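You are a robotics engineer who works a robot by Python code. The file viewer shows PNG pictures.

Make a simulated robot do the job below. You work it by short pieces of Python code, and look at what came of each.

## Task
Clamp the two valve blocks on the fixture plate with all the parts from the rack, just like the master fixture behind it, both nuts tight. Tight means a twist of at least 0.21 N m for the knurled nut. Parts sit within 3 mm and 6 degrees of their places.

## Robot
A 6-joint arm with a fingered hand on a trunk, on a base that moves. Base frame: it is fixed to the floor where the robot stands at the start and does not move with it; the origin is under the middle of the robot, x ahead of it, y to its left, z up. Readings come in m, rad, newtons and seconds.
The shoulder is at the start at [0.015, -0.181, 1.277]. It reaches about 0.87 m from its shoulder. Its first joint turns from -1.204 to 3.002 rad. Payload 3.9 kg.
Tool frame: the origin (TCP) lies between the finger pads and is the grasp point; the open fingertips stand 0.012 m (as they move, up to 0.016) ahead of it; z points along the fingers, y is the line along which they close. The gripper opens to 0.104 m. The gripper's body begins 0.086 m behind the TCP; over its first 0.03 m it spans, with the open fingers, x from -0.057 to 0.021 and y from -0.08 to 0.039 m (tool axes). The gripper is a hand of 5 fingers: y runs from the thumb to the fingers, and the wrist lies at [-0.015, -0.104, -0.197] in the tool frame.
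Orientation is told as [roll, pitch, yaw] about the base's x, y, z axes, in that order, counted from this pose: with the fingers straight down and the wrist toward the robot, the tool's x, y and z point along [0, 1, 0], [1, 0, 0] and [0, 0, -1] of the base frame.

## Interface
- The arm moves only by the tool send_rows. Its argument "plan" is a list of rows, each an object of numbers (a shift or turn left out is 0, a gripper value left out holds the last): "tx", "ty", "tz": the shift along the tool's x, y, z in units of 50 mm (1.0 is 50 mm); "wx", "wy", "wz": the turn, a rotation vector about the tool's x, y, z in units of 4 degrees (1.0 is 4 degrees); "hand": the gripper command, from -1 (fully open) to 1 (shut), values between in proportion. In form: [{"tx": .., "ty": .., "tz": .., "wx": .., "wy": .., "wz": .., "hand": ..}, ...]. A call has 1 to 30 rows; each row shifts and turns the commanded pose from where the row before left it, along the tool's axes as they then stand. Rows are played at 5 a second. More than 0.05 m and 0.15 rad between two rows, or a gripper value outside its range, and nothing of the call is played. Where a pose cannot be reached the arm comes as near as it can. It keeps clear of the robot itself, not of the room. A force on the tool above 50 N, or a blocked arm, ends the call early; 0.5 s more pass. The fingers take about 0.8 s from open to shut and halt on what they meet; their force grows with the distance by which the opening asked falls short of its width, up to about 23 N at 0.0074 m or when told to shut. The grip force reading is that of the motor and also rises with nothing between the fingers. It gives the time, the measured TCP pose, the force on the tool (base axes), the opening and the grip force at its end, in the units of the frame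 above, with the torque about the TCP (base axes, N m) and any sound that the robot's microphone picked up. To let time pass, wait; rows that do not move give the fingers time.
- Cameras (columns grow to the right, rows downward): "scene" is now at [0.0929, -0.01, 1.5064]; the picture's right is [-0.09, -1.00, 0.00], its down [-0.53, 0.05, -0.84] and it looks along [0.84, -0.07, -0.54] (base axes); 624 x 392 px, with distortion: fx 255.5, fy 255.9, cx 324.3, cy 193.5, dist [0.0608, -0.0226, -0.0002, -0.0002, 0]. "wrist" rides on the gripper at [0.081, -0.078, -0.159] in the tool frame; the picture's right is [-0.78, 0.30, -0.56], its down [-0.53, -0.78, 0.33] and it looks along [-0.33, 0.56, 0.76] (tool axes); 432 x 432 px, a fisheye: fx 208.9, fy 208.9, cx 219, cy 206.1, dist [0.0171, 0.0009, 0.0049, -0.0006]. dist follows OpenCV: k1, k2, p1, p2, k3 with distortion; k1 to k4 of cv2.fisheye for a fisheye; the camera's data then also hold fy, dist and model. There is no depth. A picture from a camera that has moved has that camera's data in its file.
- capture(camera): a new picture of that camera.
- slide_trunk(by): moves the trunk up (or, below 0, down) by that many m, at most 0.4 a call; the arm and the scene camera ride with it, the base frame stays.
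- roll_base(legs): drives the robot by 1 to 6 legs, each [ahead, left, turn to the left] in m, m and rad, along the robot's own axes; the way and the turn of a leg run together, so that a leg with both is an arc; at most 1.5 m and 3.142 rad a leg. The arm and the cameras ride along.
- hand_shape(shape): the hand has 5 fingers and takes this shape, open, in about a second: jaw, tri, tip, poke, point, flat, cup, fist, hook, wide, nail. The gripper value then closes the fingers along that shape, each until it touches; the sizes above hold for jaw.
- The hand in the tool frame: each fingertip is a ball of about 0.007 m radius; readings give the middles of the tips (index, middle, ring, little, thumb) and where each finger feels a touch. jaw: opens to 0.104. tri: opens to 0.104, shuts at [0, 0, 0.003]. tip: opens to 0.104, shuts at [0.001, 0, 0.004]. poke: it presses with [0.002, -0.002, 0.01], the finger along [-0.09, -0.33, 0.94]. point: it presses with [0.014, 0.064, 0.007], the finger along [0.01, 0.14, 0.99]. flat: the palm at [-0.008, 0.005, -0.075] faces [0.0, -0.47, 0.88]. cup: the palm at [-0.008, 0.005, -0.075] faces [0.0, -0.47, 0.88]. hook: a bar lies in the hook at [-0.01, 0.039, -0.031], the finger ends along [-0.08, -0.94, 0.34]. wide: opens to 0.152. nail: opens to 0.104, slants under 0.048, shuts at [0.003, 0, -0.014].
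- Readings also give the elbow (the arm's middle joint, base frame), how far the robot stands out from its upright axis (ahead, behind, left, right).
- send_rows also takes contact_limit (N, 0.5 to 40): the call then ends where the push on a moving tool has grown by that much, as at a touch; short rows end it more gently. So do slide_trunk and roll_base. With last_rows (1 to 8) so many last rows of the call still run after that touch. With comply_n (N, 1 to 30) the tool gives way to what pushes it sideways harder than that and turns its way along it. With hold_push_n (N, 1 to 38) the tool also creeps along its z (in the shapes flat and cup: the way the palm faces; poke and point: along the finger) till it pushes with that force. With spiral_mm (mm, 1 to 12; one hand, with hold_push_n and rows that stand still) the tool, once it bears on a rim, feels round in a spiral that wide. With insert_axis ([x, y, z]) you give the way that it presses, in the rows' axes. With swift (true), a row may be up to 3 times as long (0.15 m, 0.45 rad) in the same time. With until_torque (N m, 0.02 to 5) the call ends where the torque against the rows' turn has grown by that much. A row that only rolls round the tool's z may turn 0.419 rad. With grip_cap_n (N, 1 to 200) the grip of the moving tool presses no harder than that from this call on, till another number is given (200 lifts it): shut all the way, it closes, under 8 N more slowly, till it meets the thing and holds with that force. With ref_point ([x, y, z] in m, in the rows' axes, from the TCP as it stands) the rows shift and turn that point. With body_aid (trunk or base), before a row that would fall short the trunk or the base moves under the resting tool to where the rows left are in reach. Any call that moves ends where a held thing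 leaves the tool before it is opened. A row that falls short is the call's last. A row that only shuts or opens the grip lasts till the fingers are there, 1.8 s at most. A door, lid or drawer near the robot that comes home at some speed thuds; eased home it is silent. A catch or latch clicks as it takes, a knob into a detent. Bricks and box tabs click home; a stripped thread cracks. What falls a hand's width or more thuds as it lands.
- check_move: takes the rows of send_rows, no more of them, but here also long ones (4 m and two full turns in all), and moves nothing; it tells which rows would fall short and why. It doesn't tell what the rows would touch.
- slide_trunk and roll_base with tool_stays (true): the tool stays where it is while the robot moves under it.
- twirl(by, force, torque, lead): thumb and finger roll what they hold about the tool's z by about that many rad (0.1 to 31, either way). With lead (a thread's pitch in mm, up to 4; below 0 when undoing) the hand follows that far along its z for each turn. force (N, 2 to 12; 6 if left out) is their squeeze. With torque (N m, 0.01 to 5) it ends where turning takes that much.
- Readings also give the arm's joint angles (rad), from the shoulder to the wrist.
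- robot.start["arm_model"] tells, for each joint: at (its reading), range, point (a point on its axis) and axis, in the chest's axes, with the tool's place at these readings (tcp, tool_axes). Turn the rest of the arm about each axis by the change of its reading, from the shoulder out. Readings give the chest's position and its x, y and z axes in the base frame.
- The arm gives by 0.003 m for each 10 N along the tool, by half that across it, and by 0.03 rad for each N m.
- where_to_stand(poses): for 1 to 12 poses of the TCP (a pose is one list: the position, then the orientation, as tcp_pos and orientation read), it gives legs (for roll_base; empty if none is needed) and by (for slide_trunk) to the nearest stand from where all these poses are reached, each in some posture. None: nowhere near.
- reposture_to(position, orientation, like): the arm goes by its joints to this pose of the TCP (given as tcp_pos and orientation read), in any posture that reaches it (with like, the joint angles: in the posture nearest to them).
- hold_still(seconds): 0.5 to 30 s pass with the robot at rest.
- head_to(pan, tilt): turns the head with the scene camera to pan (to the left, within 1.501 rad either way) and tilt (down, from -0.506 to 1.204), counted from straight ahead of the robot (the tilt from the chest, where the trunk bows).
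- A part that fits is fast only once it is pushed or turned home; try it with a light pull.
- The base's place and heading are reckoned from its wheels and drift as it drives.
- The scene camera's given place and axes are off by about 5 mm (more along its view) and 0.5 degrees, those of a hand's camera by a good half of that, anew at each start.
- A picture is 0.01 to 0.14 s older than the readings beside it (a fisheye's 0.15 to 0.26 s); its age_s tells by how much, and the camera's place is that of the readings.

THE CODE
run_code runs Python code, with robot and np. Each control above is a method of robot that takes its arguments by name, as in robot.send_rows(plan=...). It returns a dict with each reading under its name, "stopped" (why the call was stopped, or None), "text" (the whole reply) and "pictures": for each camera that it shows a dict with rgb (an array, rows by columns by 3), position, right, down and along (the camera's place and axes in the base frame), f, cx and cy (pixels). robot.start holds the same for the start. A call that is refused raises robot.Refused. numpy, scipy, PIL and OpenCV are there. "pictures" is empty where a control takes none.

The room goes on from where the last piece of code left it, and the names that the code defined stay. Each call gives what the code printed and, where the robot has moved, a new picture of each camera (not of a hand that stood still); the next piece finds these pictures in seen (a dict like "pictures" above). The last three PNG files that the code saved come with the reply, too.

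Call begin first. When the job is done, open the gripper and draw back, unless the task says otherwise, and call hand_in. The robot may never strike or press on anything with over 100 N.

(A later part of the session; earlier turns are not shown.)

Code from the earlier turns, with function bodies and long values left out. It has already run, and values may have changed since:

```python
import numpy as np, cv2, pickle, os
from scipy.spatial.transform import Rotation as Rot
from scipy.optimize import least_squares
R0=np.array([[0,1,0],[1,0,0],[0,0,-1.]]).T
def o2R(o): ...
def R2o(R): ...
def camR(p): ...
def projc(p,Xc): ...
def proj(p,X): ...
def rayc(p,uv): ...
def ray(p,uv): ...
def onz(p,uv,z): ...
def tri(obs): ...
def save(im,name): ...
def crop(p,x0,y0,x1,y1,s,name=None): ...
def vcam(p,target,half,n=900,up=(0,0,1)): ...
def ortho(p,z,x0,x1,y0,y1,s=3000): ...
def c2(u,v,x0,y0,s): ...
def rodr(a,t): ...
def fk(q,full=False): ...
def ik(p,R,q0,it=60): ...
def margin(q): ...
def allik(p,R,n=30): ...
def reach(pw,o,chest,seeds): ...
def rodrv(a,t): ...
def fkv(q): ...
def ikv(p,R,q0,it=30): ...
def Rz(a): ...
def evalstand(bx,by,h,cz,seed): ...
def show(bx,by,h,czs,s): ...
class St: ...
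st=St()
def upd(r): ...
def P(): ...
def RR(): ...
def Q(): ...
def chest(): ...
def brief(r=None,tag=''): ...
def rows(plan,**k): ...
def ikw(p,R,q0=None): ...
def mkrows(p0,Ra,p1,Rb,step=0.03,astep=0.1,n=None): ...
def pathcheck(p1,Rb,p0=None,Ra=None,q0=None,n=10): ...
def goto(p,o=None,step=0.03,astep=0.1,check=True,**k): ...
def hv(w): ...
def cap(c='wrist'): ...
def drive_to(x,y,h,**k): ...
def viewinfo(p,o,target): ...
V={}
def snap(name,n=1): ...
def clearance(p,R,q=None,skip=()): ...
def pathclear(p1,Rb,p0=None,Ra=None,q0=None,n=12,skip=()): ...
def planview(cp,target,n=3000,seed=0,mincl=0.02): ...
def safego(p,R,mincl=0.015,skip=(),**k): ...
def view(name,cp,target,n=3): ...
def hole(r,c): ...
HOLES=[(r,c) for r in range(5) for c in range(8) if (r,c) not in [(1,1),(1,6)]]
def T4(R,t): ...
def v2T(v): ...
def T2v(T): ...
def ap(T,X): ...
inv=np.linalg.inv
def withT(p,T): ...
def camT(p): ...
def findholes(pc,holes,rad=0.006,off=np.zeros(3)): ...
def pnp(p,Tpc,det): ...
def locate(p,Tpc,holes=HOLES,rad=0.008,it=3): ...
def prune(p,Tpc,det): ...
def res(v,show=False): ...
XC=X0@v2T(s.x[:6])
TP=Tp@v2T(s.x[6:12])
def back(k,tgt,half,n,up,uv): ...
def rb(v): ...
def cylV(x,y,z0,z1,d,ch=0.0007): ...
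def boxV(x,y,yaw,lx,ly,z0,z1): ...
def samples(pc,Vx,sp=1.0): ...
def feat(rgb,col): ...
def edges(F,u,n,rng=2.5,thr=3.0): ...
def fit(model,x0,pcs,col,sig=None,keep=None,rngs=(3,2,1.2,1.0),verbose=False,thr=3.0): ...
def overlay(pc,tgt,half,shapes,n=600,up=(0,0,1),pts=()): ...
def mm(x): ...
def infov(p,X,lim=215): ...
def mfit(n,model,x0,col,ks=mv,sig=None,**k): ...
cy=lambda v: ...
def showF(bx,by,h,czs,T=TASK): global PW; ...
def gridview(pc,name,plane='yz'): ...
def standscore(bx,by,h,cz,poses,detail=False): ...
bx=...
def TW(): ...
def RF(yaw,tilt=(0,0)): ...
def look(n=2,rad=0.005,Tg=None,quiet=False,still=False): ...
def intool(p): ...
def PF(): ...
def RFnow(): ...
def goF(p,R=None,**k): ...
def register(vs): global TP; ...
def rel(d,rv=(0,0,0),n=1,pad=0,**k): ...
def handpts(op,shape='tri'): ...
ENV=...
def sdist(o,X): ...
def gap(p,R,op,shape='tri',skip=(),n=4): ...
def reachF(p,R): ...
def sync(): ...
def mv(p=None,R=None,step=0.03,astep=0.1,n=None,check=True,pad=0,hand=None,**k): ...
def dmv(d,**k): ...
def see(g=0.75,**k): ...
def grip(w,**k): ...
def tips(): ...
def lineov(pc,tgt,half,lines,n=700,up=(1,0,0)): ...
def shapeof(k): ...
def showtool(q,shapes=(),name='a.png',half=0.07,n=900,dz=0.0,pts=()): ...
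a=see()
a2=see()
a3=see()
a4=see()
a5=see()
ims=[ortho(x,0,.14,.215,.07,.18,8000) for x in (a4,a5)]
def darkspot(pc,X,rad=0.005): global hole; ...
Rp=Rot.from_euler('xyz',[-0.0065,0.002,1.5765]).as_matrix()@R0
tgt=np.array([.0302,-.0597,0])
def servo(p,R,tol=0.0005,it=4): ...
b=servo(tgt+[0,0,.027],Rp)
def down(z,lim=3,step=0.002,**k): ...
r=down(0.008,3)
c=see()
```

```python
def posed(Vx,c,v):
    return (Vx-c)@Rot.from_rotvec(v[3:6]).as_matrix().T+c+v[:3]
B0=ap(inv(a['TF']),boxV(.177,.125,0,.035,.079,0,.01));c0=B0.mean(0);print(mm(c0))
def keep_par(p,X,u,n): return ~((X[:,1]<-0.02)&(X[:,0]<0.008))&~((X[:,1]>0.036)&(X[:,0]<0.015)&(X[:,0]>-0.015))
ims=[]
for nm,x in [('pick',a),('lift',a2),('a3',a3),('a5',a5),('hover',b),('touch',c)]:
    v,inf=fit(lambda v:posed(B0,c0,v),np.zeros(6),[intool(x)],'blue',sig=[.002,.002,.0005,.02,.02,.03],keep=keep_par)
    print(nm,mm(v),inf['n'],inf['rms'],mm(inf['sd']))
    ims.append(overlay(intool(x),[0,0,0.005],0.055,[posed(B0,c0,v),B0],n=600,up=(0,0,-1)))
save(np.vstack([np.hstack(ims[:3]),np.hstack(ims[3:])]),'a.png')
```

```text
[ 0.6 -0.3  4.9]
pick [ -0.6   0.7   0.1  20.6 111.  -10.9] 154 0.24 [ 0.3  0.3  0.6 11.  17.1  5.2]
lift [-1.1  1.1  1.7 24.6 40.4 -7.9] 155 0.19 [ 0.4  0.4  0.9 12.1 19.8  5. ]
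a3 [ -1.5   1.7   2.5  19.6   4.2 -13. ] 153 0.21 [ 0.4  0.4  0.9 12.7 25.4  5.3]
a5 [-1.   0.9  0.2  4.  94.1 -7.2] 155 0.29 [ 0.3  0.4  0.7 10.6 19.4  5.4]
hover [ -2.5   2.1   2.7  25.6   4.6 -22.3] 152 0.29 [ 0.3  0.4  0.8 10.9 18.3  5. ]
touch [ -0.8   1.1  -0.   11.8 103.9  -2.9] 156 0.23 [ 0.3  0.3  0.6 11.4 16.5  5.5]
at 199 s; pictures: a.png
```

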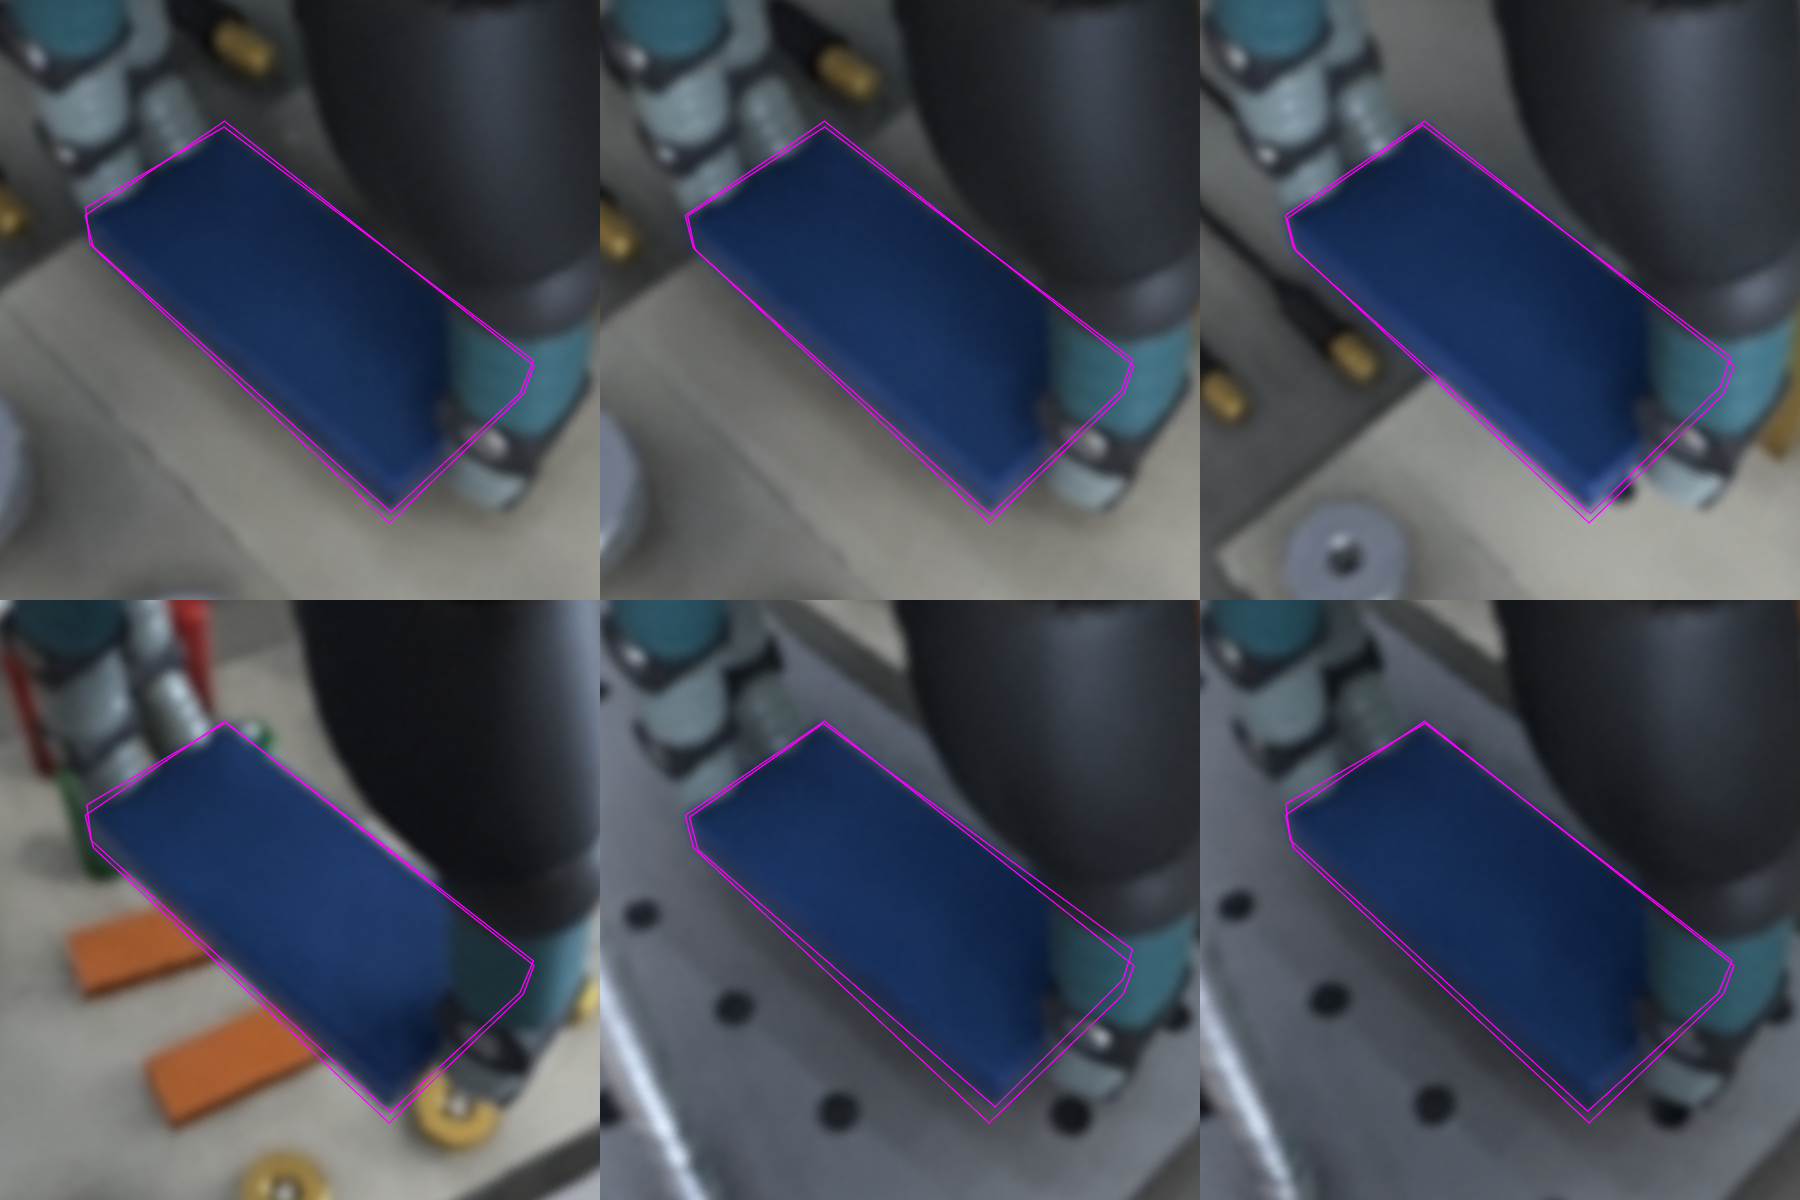

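```python
for nm,x in [('pick',a),('lift',a2),('a3',a3),('a4',a4),('a5',a5),('hover',b),('touch',c)]:
  for col in ['blue','any']:
    v,inf=fit(lambda v:posed(B0,c0,[v[0],v[1],0,0,0,v[2]]),np.zeros(3),[intool(x)],col,sig=[.002,.002,.03],keep=keep_par)
    cc=ap(x['TF'],c0+[v[0],v[1],0])
    print(nm,col,mm(v),inf['n'],inf['rms'],'centre',mm(cc),'tips',mm(x['tips'][[0,1,4]]).tolist())
```

```text
pick blue [ -0.8   1.3 -21.5] 131 0.36 centre [177.8 126.3   5. ] tips [[7.9, 44.2, 4.9], [-9.1, 45.2, 4.4], [0.2, -45.4, 4.7]]
pick any [ -0.6   1.1 -19.4] 112 0.16 centre [177.6 126.1   5. ] tips [[7.9, 44.2, 4.9], [-9.1, 45.2, 4.4], [0.2, -45.4, 4.7]]
lift blue [ -0.5   1.1 -18.6] 149 0.35 centre [177.  126.4  13.3] tips [[7.9, 44.2, 4.9], [-9.1, 45.2, 4.4], [0.2, -45.4, 4.7]]
lift any [ -0.5   1.2 -15.6] 114 0.22 centre [177.  126.5  13.3] tips [[7.9, 44.2, 4.9], [-9.1, 45.2, 4.4], [0.2, -45.4, 4.7]]
a3 blue [ -0.4   1.3 -26.2] 150 0.4 centre [147.9 127.2  98.7] tips [[8.3, 45.1, 4.8], [-8.4, 44.8, 4.0], [-0.5, -44.7, 3.8]]
a3 any [ -0.3  -1.4 -30.3] 143 0.4 centre [147.8 124.5  98.7] tips [[8.3, 45.1, 4.8], [-8.4, 44.8, 4.0], [-0.5, -44.7, 3.8]]
a4 blue [-1.1  1.4 -9.1] 126 0.27 centre [ 80.4  31.2 126.4] tips [[8.3, 45.1, 4.8], [-8.1, 44.5, 2.9], [-0.5, -44.7, 3.8]]
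a4 any [ -0.9   1.3 -12.7] 114 0.1 centre [ 80.2  31.2 126.4] tips [[8.3, 45.1, 4.8], [-8.1, 44.5, 2.9], [-0.5, -44.7, 3.8]]
a5 blue [ -0.9   0.5 -14.9] 145 0.46 centre [119.7  18.6 134.8] tips [[8.3, 45.1, 4.8], [-9.6, 45.3, 3.9], [-0.5, -44.7, 3.8]]
a5 any [ -1.    1.4 -13.7] 134 0.54 centre [120.6  18.8 134.8] tips [[8.3, 45.1, 4.8], [-9.6, 45.3, 3.9], [-0.5, -44.7, 3.8]]
hover blue [ -1.4   1.6 -28.9] 140 0.51 centre [ 31.3 -58.4  21.7] tips [[9.8, 45.4, 4.8], [-7.9, 45.7, 3.0], [-1.2, -43.7, 4.5]]
hover any [ -1.6   1.7 -27. ] 107 0.27 centre [ 31.5 -58.2  21.7] tips [[9.8, 45.4, 4.8], [-7.9, 45.7, 3.0], [-1.2, -43.7, 4.5]]
touch blue [-0.9  1.4 -5.7] 141 0.47 centre [ 31.2 -58.9  18.5] tips [[9.8, 45.4, 4.8], [-8.3, 44.6, 3.2], [0.1, -44.1, 4.0]]
touch any [-0.9  1.4 -7.3] 123 0.33 centre [ 31.1 -58.9  18.5] tips [[9.8, 45.4, 4.8], [-8.3, 44.6, 3.2], [0.1, -44.1, 4.0]]
at 199 s; pictures: none, as the robot has not moved
```

```python
r=rows([{'tx':0}]*3,hold_push_n=5,spiral_mm=2);brief();sync();c=see();print(mm(PF()))
showtool(c,[boxV(.03,-.06,0,.035,.079,0,.01)],'a.png',n=800);
```

```text
t 217.2 p [1.0919, -0.0839, 0.8784] o [-0.002, 0.001, 1.53] F [-0.57, -0.87, 2.26] M [0.06, 0.03, 0.0] op 0.0819 g 23.4 
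    >> touch: [[0.0089, 0.0412, 0.005], [-0.0094, 0.0413, 0.0045], -, -, [0.0018, -0.0414, 0.0047]]
    >> the tool went since the first touch: [0.0004, -0.0002, 0.0001]
look v52 pnp 24 0.06 tcpF [ 30.9 -60.5  12.5] o [  -6.4    2.4 1577.3] pnp-read [0.5 1.3 1.2] [ 2.7 -5.3  0.9]
[ 30.3 -61.8  11.3]
at 218 s; pictures: scene, wrist, a.png
```

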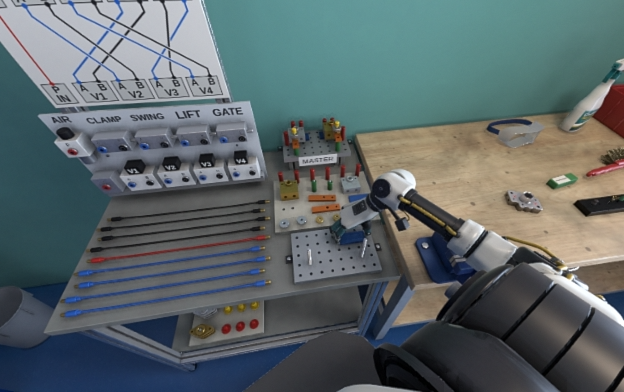

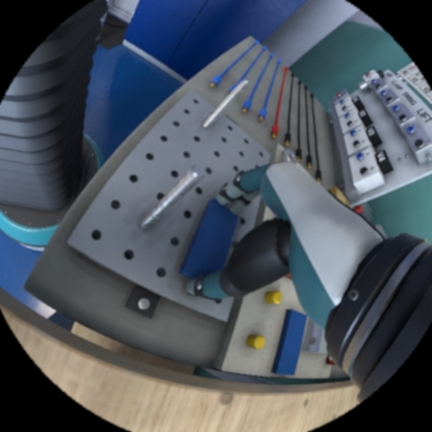

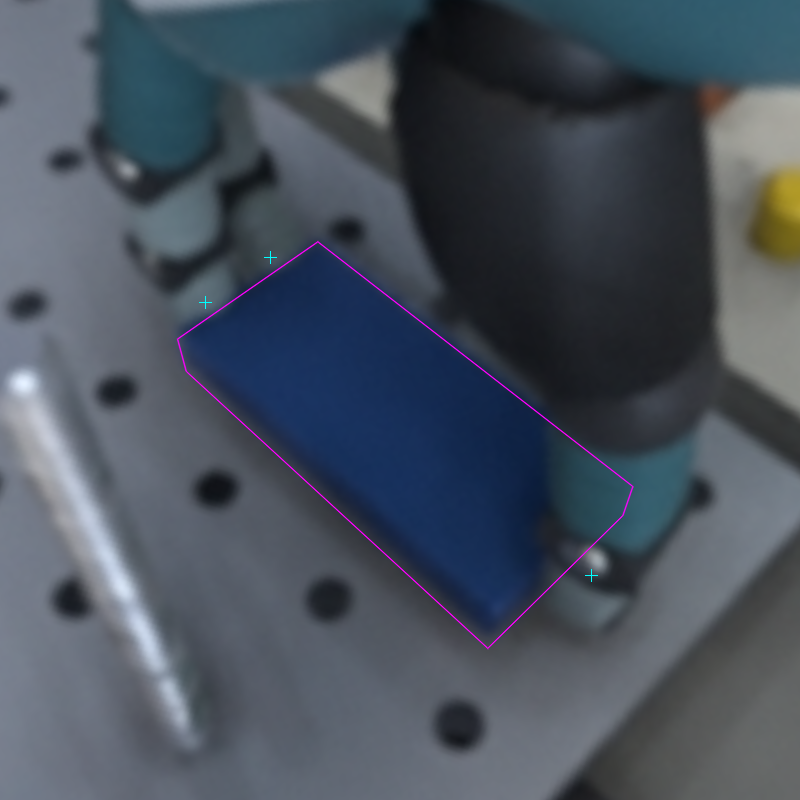

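```python
r=down(st.T[2,3]-0.005,10,step=0.001);c=see()
dmv([0,0,0.002]);upd(robot.hold_still(seconds=.5));brief()
grip(0.094);brief();dmv([0,0,0.03],step=0.01);mv([.06,-.03,.14],1.0);d1=see();mv([.1,-.06,.14],0.2);d2=see()
v,inf=fit(bx,[.03,-.06,0,.036,.08,0,.01],[d1,d2],'blue',sig=[.01,.01,.1,.01,.01,.0003,.01]);print(mm(v),inf['n'],inf['rms'])
save(np.hstack([overlay(x,[.03,-.06,0],0.07,[boxV(.03,-.06,0,.036,.08,0,.01)],n=800) for x in (d1,d2)]),'a.png')
```

```text
STOPPED: stopped in row 5: the force on the tool changed by as much as was asked; the commanded pose now lies on the row's line, as far along as the tool got at [ 30.  -61.8  11.4]
down -> [ 30.  -61.7  11.4] F [-1.36, -1.03, 1.42] M [0.04, -0.04, -0.03] []
look v53 pnp 24 0.06 tcpF [ 30.6 -60.5  12.6] o [  -5.     3.4 1575.2] pnp-read [0.6 1.2 1.4] [ 2.6 -5.9 -1.2]
 t 221.3 p [1.092, -0.0813, 0.8817] o [0.001, 0.003, 1.529] F [-1.26, 0.18, -1.41] M [0.03, -0.01, 0.01] op 0.0817 g 22.6 
    >> touch: [[0.0079, 0.0402, 0.0052], [-0.0083, 0.0401, 0.0025], -, -, [0.0001, -0.0405, 0.0031]]
 t 222.8 p [1.0921, -0.0813, 0.8819] o [0.001, 0.003, 1.529] F [-0.18, -0.05, -0.39] M [-0.04, 0.01, 0.01] op 0.0928 g 0.0 
look v54 pnp 35 0.07 tcpF [ 60.7 -29.2 142.4] o [ -6.1   6.  999. ] pnp-read [1.6 0.6 0.4] [-3.6 -3.9  0.6]
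look v55 pnp 34 0.08 tcpF [ 99.2 -60.  138.2] o [  3.8   1.3 201. ] pnp-read [ 0.4  0.5 -0.1] [-0.8 -3.4  1.6]
Traceback (most recent call last):
  File "code49", line 5, in <module>
    v,inf=fit(bx,[.03,-.06,0,.036,.08,0,.01],[d1,d2],'blue',sig=[.01,.01,.1,.01,.01,.0003,.01]);print(mm(v),inf['n'],inf['rms'])
          ~~~^^^^^^^^^^^^^^^^^^^^^^^^^^^^^^^^^^^^^^^^^^^^^^^^^^^^^^^^^^^^^^^^^^^^^^^^^^^^^^^^^^
TypeError: 'float' object is not callable
at 229 s; pictures: scene, wrist
```

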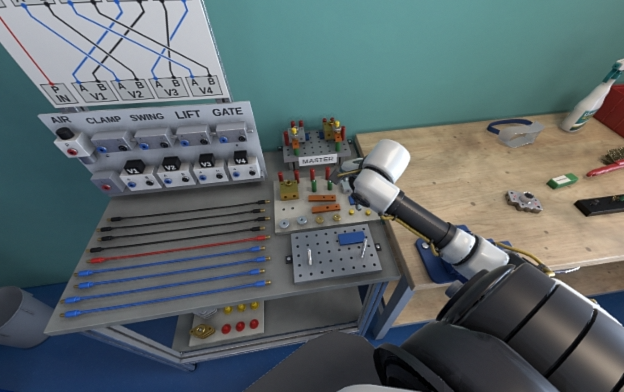

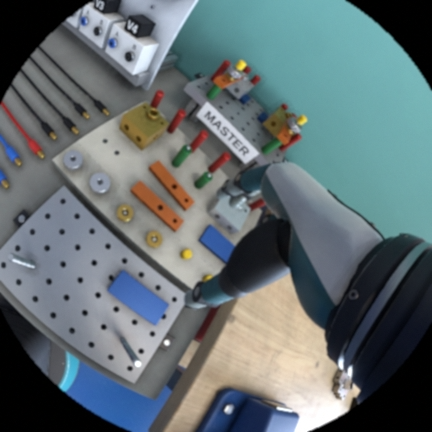

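```python
BOXM=lambda v:boxV(*v);CYLM=lambda v:cylV(*v)
v,inf=fit(BOXM,[.03,-.06,0,.036,.08,0,.01],[d1,d2],'blue',sig=[.01,.01,.1,.01,.01,.0001,.01]);print(mm(v),inf['n'],inf['rms'])
save(np.hstack([overlay(x,[.03,-.06,0],0.07,[boxV(.03,-.06,0,.036,.08,0,.01)],n=800) for x in (d1,d2)]),'a.png')
ENV['parA']=('b',.03,-.06,0,.036,.08,0,.01);del ENV['parL'];st.hidden|={(3,5),(3,6)}
for y in [-.148,-.15,-.152]:
    for op in [.036,.046]: print(y,op,gap([.177,y,.0115],0.0,op,skip=('parR','rack')))
print(gap([.03,.035,.012],0.0,.046,skip=('plate',)),reachF([.177,-.15,.012],0.),reachF([.03,.035,.012],0.))
```

```text
[ 30.1 -59.9   0.3  35.5  79.9   6.9   9.4] 335 0.12
-0.148 0.036 [(-1.9, 'alu', 'index'), (11.7, 'bench', 'ring'), (14.8, 'cap1', 'thumb'), (20.0, 'table', 'thumb')]
-0.148 0.046 [(-2.1, 'alu', 'index'), (11.0, 'cap1', 'thumb'), (11.7, 'bench', 'ring'), (20.0, 'table', 'thumb')]
-0.15 0.036 [(0.1, 'alu', 'index'), (10.9, 'bench', 'ring'), (15.6, 'cap1', 'thumb'), (20.0, 'table', 'thumb')]
-0.15 0.046 [(-0.1, 'alu', 'index'), (10.9, 'bench', 'ring'), (12.0, 'cap1', 'thumb'), (20.0, 'table', 'thumb')]
-0.152 0.036 [(2.0, 'alu', 'index'), (10.4, 'bench', 'ring'), (16.5, 'cap1', 'thumb'), (20.0, 'table', 'thumb')]
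-0.152 0.046 [(1.9, 'alu', 'index'), (10.4, 'bench', 'ring'), (13.1, 'cap1', 'thumb'), (20.0, 'table', 'thumb')]
[(17.0, 'rack', 'middle'), (20.1, 'w0', 'middle'), (20.5, 'table', 'thumb'), (23.6, 'studL', 'thumb')] (0.41, 1.55, array([-0.235, -0.223,  0.217])) (0.36, 1.95, array([-0.368, -0.053,  0.147]))
at 229 s; pictures: a.png
```

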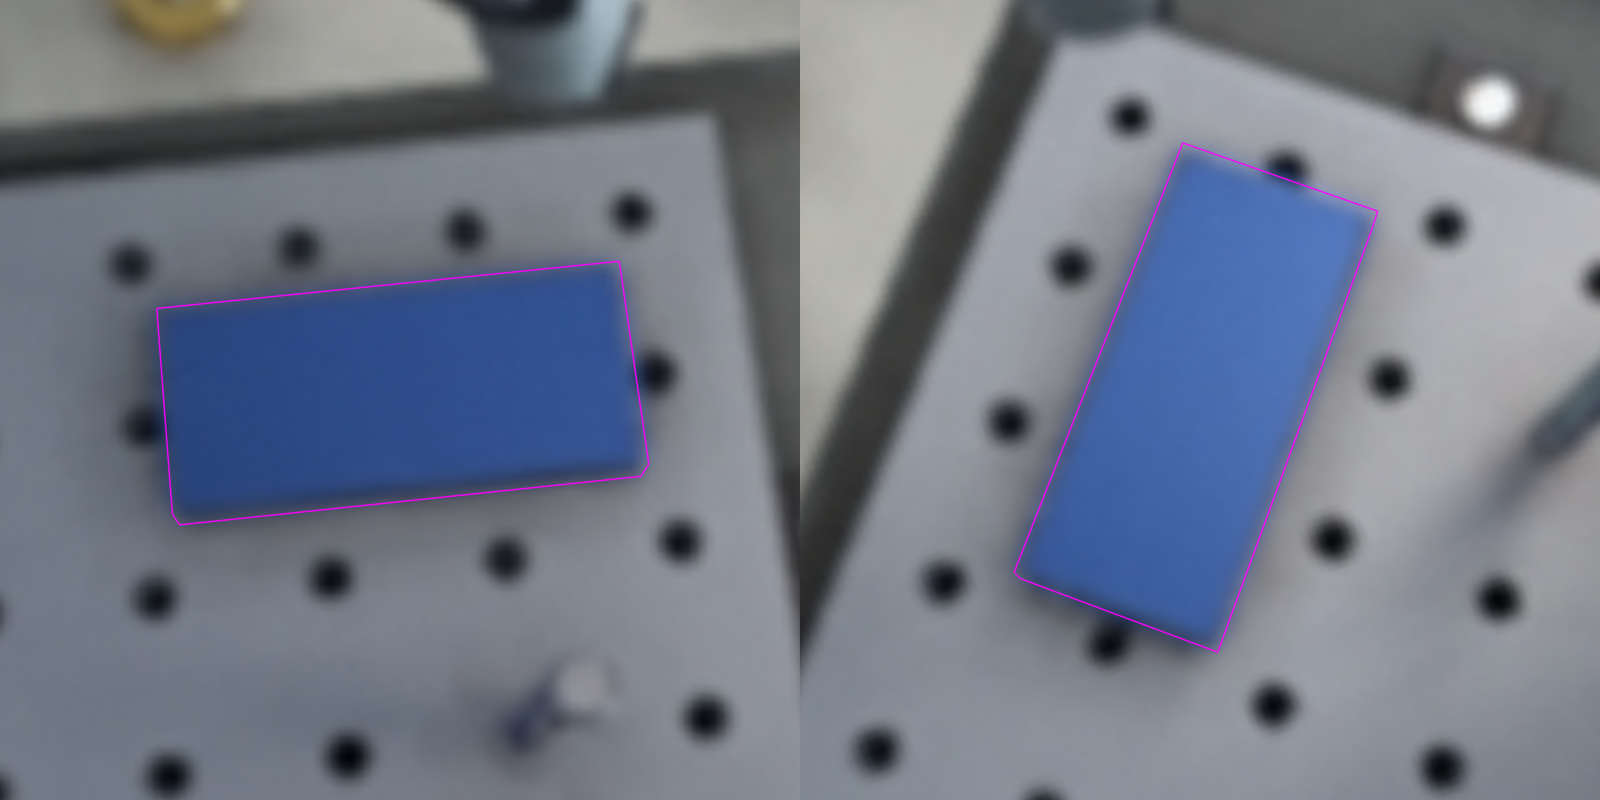

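```python
grip(0.046);mv([.177,-.151,.1],0.0);a=see();mv([.177,-.151,.045],0.0);a=see()
ENV['parR']=('b',.177,-.125,0,.036,.08,0,.01)
showtool(a,[shapeof('parR'),shapeof('alu')],half=0.08);print(tips())
v,inf=fit(lambda v:boxV(v[0],v[1],v[2],.0355,.0795,0,.0097),[.177,-.125,0],[a],'blue',sig=[.003,.003,.03]);print(mm(v),inf['n'],inf['rms'])
```

```text
look v56 pnp 9 0.04 tcpF [ 175.9 -150.4  100.4] o [ 4.8 -6.6  3.3] pnp-read [ 0.2  1.1 -0.6] [-0.2 -4.6 -1.1]
look v57 NO-PNP 4 9.0 tcpF [ 177.7 -147.7   43.9] o [-5.   7.   3.4] pnp-read [0. 0. 0.] [0. 0. 0.]
[[8.6, 30.2, 3.7], [-9.9, 30.0, 3.8], [0.9, -30.5, 3.8]]
[ 176.2 -126.2   -7. ] 131 0.23
at 235 s; pictures: scene, wrist, a.png
```

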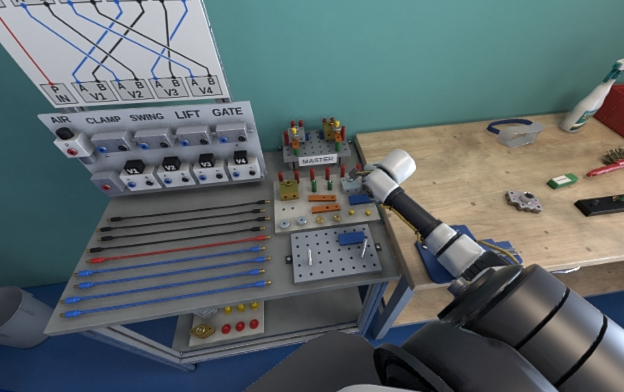

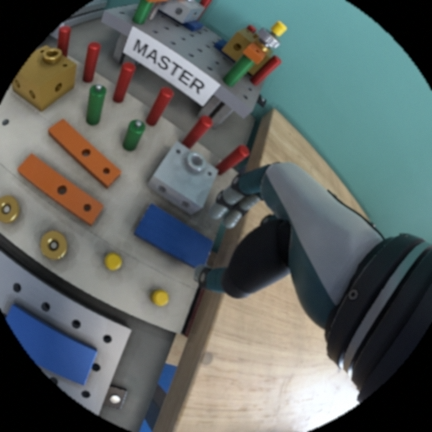

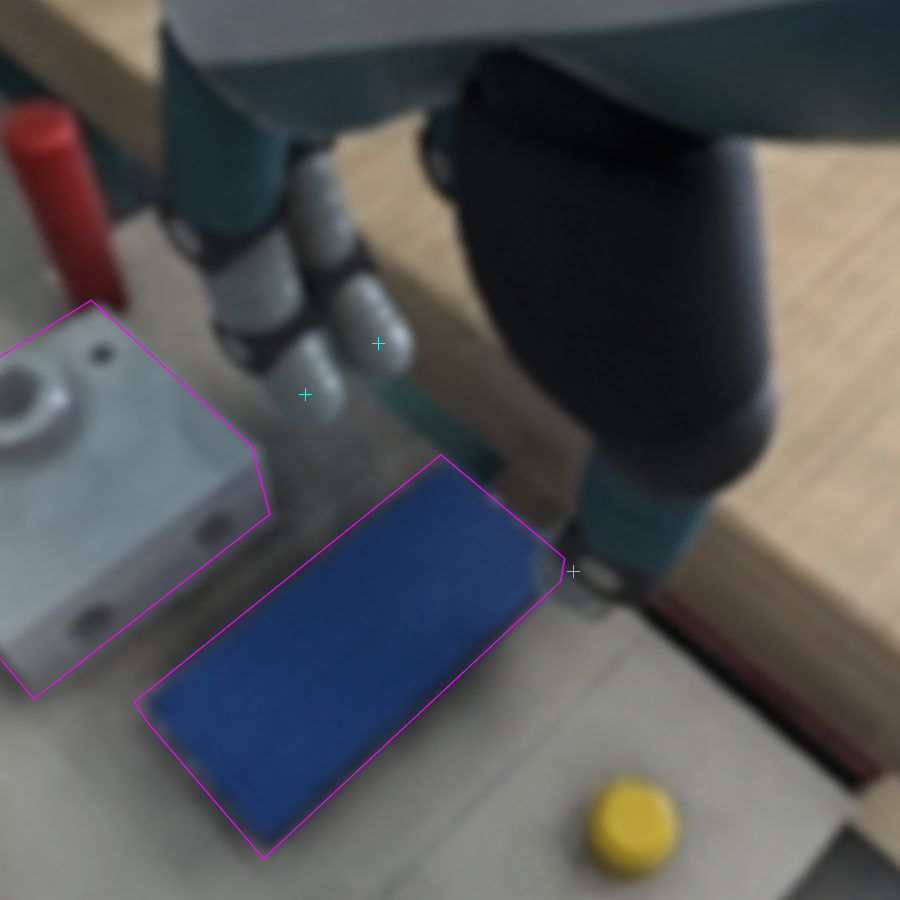

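```python
lib10=r'''
def see(n=2,quiet=False,rad=0.004,sp=0.0007,wait=0.5):
    upd(robot.hold_still(seconds=wait))
    ps=[cap() for i in range(n)];p=dict(ps[-1])
    p['rgb']=np.clip(np.mean([x['rgb'].astype(float) for x in ps],0)+.5,0,255).astype(np.uint8)
    Tr=inv(TP)@TW();T0=st.T.copy();T=T0.copy();hs=[h for h in HOLES if h not in st.hidden];det=[];e=np.zeros(1)
    w0=1/np.array([sp]*3+[0.002]*3);w1=1/np.array([0.0014]*3+[0.005]*3)
    for it in range(3):
        det=findholes(withT(p,T@XC),hs,rad if it==0 else 0.002)
        for rep in range(2):
            X=np.array([d[0] for d in det]).reshape(-1,3);U=np.array([d[1] for d in det]).reshape(-1,2)
            def f(v):
                Tt=T0@v2T(v);return np.r_[v*w0,T2v(inv(Tr)@Tt)*w1,((projc(p,ap(inv(Tt@XC),X))-U)/0.12).ravel()]
            s=least_squares(f,np.zeros(6),loss='soft_l1',f_scale=2,x_scale=[1e-3]*3+[4e-3]*3);T=T0@v2T(s.x)
            e=np.linalg.norm(s.fun[12:].reshape(-1,2),axis=1)*0.12
            det=[d for d,x in zip(det,e) if x<0.45]
        if not det: break
    st.T=T;q=withT(p,T@XC);q.update(TF=T.copy(),Tr=Tr,TW=TW(),ok=len(det)>=5,det=det,tips=np.array(st.r['fingertips']))
    st.n+=1;V['v%d'%st.n]=q
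    if not quiet: print('see v%d'%st.n,'holes',len(det),'tcpF',mm(T[:3,3]),'o',mm(R2o(T[:3,:3])),'upd',mm(T[:3,3]-T0[:3,3]),'vs read',mm(T[:3,3]-Tr[:3,3]),'F',st.r['mean force'])
    return q
def touches():
    return [l for l in st.r['text'].split('\n') if l.startswith('touch')]
def close(w,cap_n=200,hand=1.0):
    ws=[w+0.005,w+0.002,w-0.001,w-0.004]
    r=rows([{'hand':hv(x)} for x in ws]+[{'hand':hand}]*3,grip_cap_n=cap_n)
    print('closed op',r['opening'],'g',r['grasp_force'],'F',r.get('mean force'),'M',r['moment'],touches(),tips());return r
def liftout(dz,step=0.003,lim=12):
    n=int(round(dz/step))
    for i in range(n):
        r=dmv([0,0,step],pad=2);F=np.array(r.get('mean force',r['wrist_force']));print('  z',mm(st.T[2,3]),F,r['opening'],end=';')
        if r['stopped'] or np.linalg.norm(F)>lim: print('HALT');return False
    print();return True
'''
open('lib10.py','w').write(lib10); exec(lib10)
st.T[:3,3]+=[0.0004,0.0005,0];st.T[:3,3]=[.177,-.1505,.045];st.T[:3,:3]=RF(0.0)
a=see()
PARM=lambda v:boxV(v[0],v[1],v[2],.0355,.0795,0,.0097)
mv([.177,-.151,.02],0.0,step=0.004,contact_limit=3);a=see()
v,inf=fit(PARM,[.177,-.125,0],[a],'blue',sig=[.003,.003,.03]);print(mm(v),inf['n'],inf['rms'],touches())
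showtool(a,[shapeof('parR'),shapeof('alu')],half=0.08);
```

```text
see v58 holes 5 tcpF [ 177.7 -149.    44.8] o [0.1 0.6 2.4] upd [ 0.7  1.5 -0.2] vs read [ 0.2 -1.3  1. ] F [0.15, -0.34, -0.26]
see v59 holes 4 tcpF [ 177.2 -152.8   20.3] o [-0.7  1.1 -1.5] upd [ 0.2 -1.8  0.3] vs read [ 0.9  0.2 -0.3] F [0.25, 0.19, 0.41]
[ 177.2 -124.6    4.5] 153 0.23 []
at 238 s; pictures: scene, wrist, a.png
```

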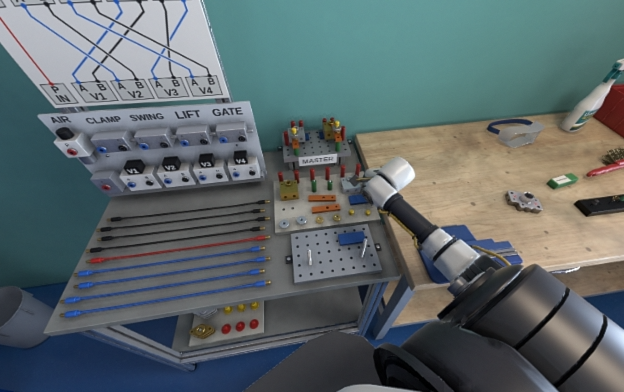

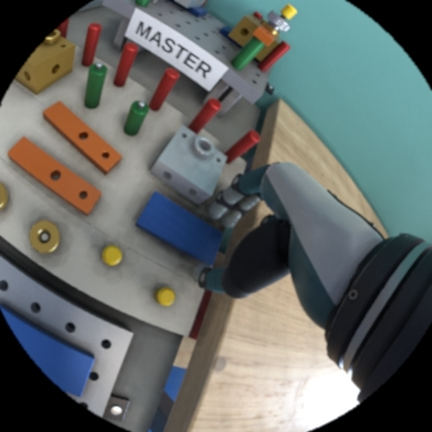

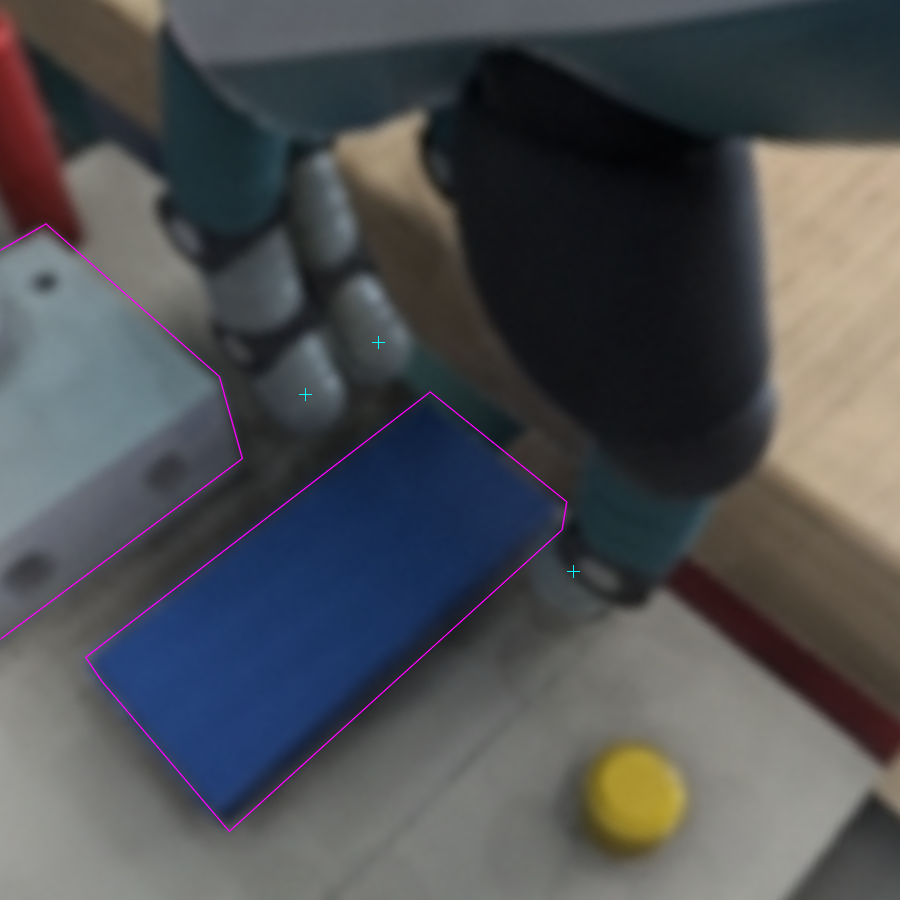

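```python
mv([.177,-.1512,.0105],0.0,step=0.003,contact_limit=3);a=see();print(touches())
if not touches() or abs(st.r['mean force'][2])<2:
    close(0.036);a=see();pick_par=a
    ok=liftout(0.018);a2=see();print(touches(),tips())
    save(np.hstack([showtool(a,[shapeof('parR')],None,n=800),showtool(a2,[ap(a2['TF']@inv(a['TF']),shapeof('parR'))],None,n=800)]),'a.png')
```

```text
see v60 holes 4 tcpF [ 176.8 -152.2   10.9] o [-0.8  1.  -2.7] upd [-0.2 -1.   0.4] vs read [1.4 1.3 0.2] F [0.05, -0.44, 2.74]
['touch: [[0.0118, 0.0317, 0.012], -, -, -, -]']
at 240 s; pictures: scene, wrist
```

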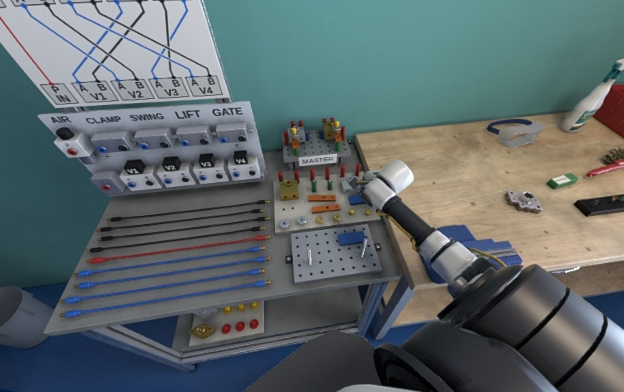

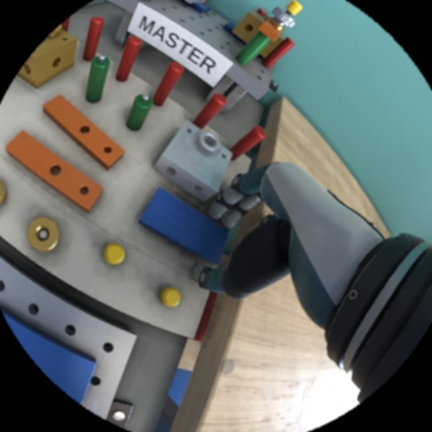

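```python
dmv([0,0.001,0.002]);a=see();print(touches())
close(0.036);a=see();pick_par=a
ok=liftout(0.018);a2=see();print(touches(),tips())
save(np.hstack([showtool(a,[shapeof('parR')],None,n=800),showtool(a2,[ap(a2['TF']@inv(a['TF']),shapeof('parR'))],None,n=800)]),'a.png')
```

```text
see v61 holes 4 tcpF [ 176.4 -150.2   11.6] o [-1.2  0.8 -4.3] upd [-0.4  1.  -1.4] vs read [0.4 0.9 0.9] F [-0.06, -0.2, 1.13]
['touch: [-, [-0.0125, 0.029, 0.0115], -, -, -]']
closed op 0.0295 g 22.8 F [0.0, 0.01, 0.97] M [0.06, 0.0, 0.01] ['touch: [[0.0081, 0.0194, 0.0041], [-0.0091, 0.0194, 0.0039], -, -, [-0.0007, -0.0172, 0.0028]]'] [[7.7, 23.0, 4.7], [-8.6, 23.6, 3.9], [0.9, -22.3, 3.0]]
see v62 holes 4 tcpF [ 176.5 -150.2   11.6] o [-1.1  1.6 -4.7] upd [ 0.2 -0.1  0. ] vs read [0.3 0.8 0.6] F [0.32, 0.04, 1.52]
  z 14.6 [-0.22  0.88 -1.05] 0.0288;  z 17.6 [-0.11  1.09 -1.25] 0.0288;  z 20.6 [ 0.4   1.38 -0.93] 0.0288;  z 23.6 [ 0.47  0.97 -1.3 ] 0.0288;  z 26.6 [-0.04  0.79 -0.47] 0.0288;  z 29.6 [ 0.33  0.29 -0.64] 0.0288;
see v63 holes 4 tcpF [ 176.7 -150.7   29.3] o [-1.5  2.2 -4.4] upd [ 0.1 -0.5 -0.4] vs read [0.2 0.1 0.6] F [0.22, -0.27, -0.71]
['touch: [[0.0081, 0.019, 0.0038], [-0.0086, 0.0185, 0.0036], -, -, [0.0, -0.0164, 0.0026]]'] [[7.7, 23.0, 4.7], [-9.3, 22.8, 4.6], [0.9, -22.3, 3.0]]
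at 248 s; pictures: scene, wrist, a.png
```

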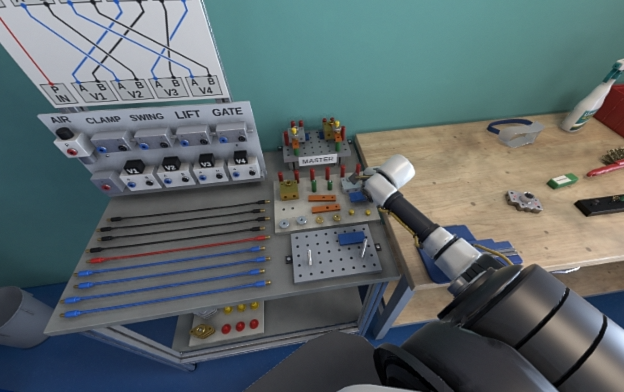

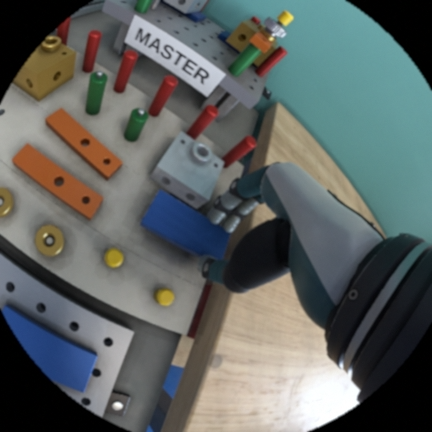

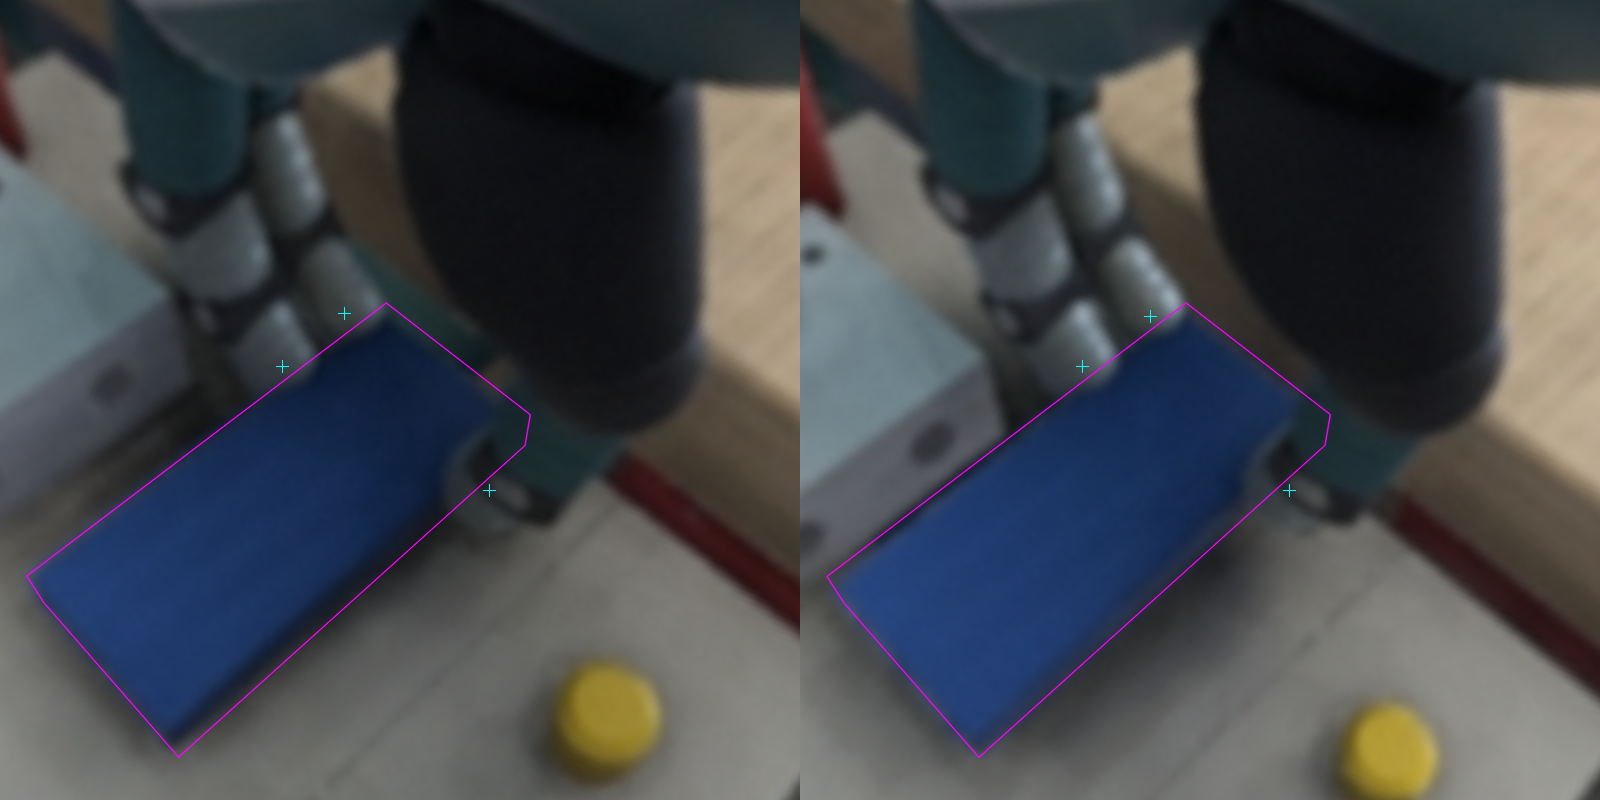

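```python
dmv([0,0,0.04],step=0.01);mv([.13,-.12,.135],0.0);x=see();mv([.05,.0345,.135],0.0)
Tpart=inv(pick_par['TF'])@T4(np.eye(3),[.177,-.125,0])   # part in tool
Ttool=T4(np.eye(3),[.03,.06,0])@inv(Tpart);print(mm(Ttool[:3,3]),mm(R2o(Ttool[:3,:3])))
mv(Ttool[:3,3]+[0,0,.05],Ttool[:3,:3]);see();b=servo(Ttool[:3,3]+[0,0,.018],Ttool[:3,:3])
B0=ap(Tpart,boxV(0,0,0,.0355,.0795,0,.0097));c0=B0.mean(0)
kp=lambda p,X,u,n: (X[:,0]>0.016)|(X[:,0]<-0.012)
for nm,x_ in [('pick',pick_par),('lift',a2),('x',x),('hover',b)]:
    v,inf=fit(lambda v:posed(B0,c0,[v[0],v[1],0,0,0,v[2]]),np.zeros(3),[intool(x_)],'blue',sig=[.002,.002,.03],keep=kp)
    print(nm,mm(v),inf['n'],inf['rms'],'centre',mm(ap(x_['TF'],c0+[v[0],v[1],0])))
showtool(b,[ap(b['TF'],B0)],'a.png',n=800);
```

```text
see v64 holes 22 tcpF [ 129.8 -120.9  135.9] o [-1.8  0.4  2.4] upd [-0.2 -0.9  0.9] vs read [-0.2 -1.3 -0. ] F [0.67, 0.2, -0.74]
[29.5 34.8 11.6] [-1.1  1.6 -4.7]
  off by [11.1 -0.4 39.8]
see v65 holes 26 tcpF [ 41.2  35.3 102.8] o [2.1 2.3 2.6] upd [0.5 0.9 1.4] vs read [1.  0.9 1.3] F [-0.34, -0.18, -0.95]
  off by [11.   0.5 70.6]
  off by [11.1  0.6 70.7]
  off by [11.1  0.6 70.7]
  off by [11.1  0.6 70.7]
servo 4 pnp 26 err [11.5  0.5 71.6] rot [2.8 0.3 7.1]
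pick [ 0.   0.5 -5.1] 106 0.19 centre [ 177.5 -125.     4.8]
lift [ 0.3 -0.2  2. ] 158 0.42 centre [ 177.  -125.2   22.5]
x [ -0.2   0.8 -21.4] 100 0.23 centre [130.8 -95.8 129.1]
hover [ -0.1   0.9 -19.1] 105 0.33 centre [42.2 60.4 94.5]
at 258 s; pictures: scene, wrist, a.png
```

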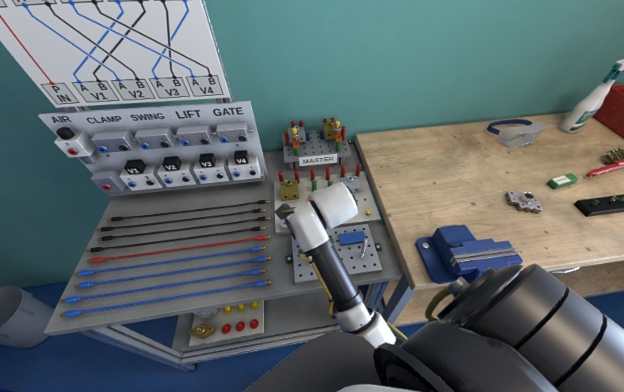

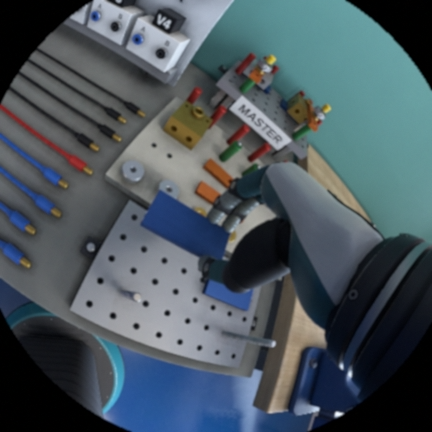

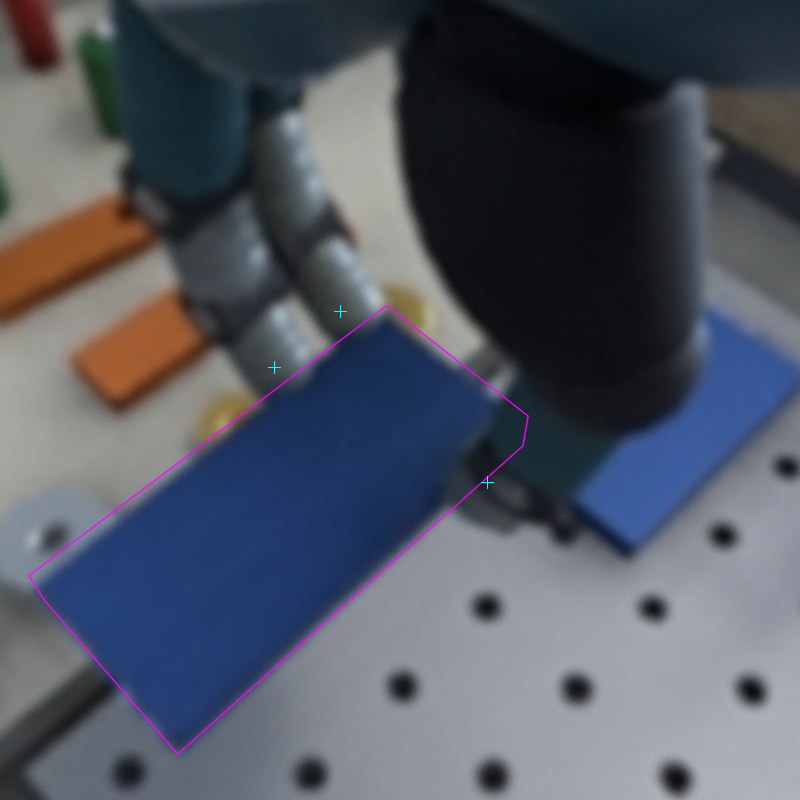

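```python
print(st.r['text'])
def chk(p,R=None,n=None):
    R=st.T[:3,:3] if R is None else (RF(R) if np.isscalar(R) else R)
    return robot.check_move(plan=mkrows(st.T[:3,3],st.T[:3,:3],np.array(p,float),R,0.03,0.15,n))['text']
print(chk(st.T[:3,3]+[0,0,.001]))
print(chk([.0295,.0348,.012]))
print(chk([.0295,.0348,.012],0.3))
```

```text
clock: 257.9
tcp_pos: [1.1067, 0.0123, 0.9678]
orientation: [0.004, 0.002, -0.044]
wrist_force: [-0.1, 0.3, -1.2]
mean force: [-0.17, -0.41, -0.97]
moment: [-0.01, 0.02, 0.02]
opening: 0.0284
grasp_force: 23.3
shape: tri
fingertips: [[0.0093, 0.0235, 0.0043], [-0.0081, 0.0245, 0.0038], [-0.0247, -0.0043, -0.0655], [-0.0368, -0.0048, -0.07], [-0.0001, -0.021, 0.0031]]
touch: [[0.0085, 0.019, 0.0041], [-0.0083, 0.0185, 0.0034], -, -, [0.0002, -0.0167, 0.0028]]
joint angles: [0.0, -0.01, 0.0, 2.145, -0.271, -1.545, 0.37]
elbow: [0.737, -0.0459, 1.0144]
trunk travel left (down, up): [-0.449, 0.009]
robot x, y, heading: [0.6276, 0.1017, 0.406]
stands out: [0.457, 0.321, 0.287, 0.339]
chest position: [0.6036, 0.0897, 1.3449]
chest axes: [[0.9199, 0.3922, -0.0006], [-0.3922, 0.9199, 0.0021], [0.0014, -0.0017, 1.0]]
head pan, tilt: [-0.602, 0.852]
every row is in reach
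fingertips at the last pose, as now bent (base frame): [[1.129, 0.019, 0.964], [1.129, 0.001, 0.964], [1.099, -0.014, 1.033], [1.099, -0.026, 1.038], [1.085, 0.012, 0.965]]
would fall short: row 1, 2, 3 (row 1: the arm would meet the robot's body; short by 0.03 m and 0.0 rad; the last pose is in reach with the trunk moved by -0.15 m; with body_aid the robot looks for a place from which the rows are in reach)
fingertips at the last pose, as now bent (base frame): [[1.117, 0.019, 0.874], [1.118, 0.001, 0.874], [1.088, -0.014, 0.943], [1.087, -0.026, 0.948], [1.073, 0.012, 0.875]]
would fall short: row 1 (row 1: the arm would meet the robot's body; short by 0.023 m and 0.07 rad; another posture of the arm reaches the last pose; with body_aid the robot looks for a place from which the rows are in reach)
fingertips at the last pose, as now bent (base frame): [[1.114, 0.026, 0.874], [1.119, 0.008, 0.874], [1.095, -0.014, 0.943], [1.098, -0.026, 0.948], [1.074, 0.006, 0.875]]
at 258 s; pictures: scene, wrist
```

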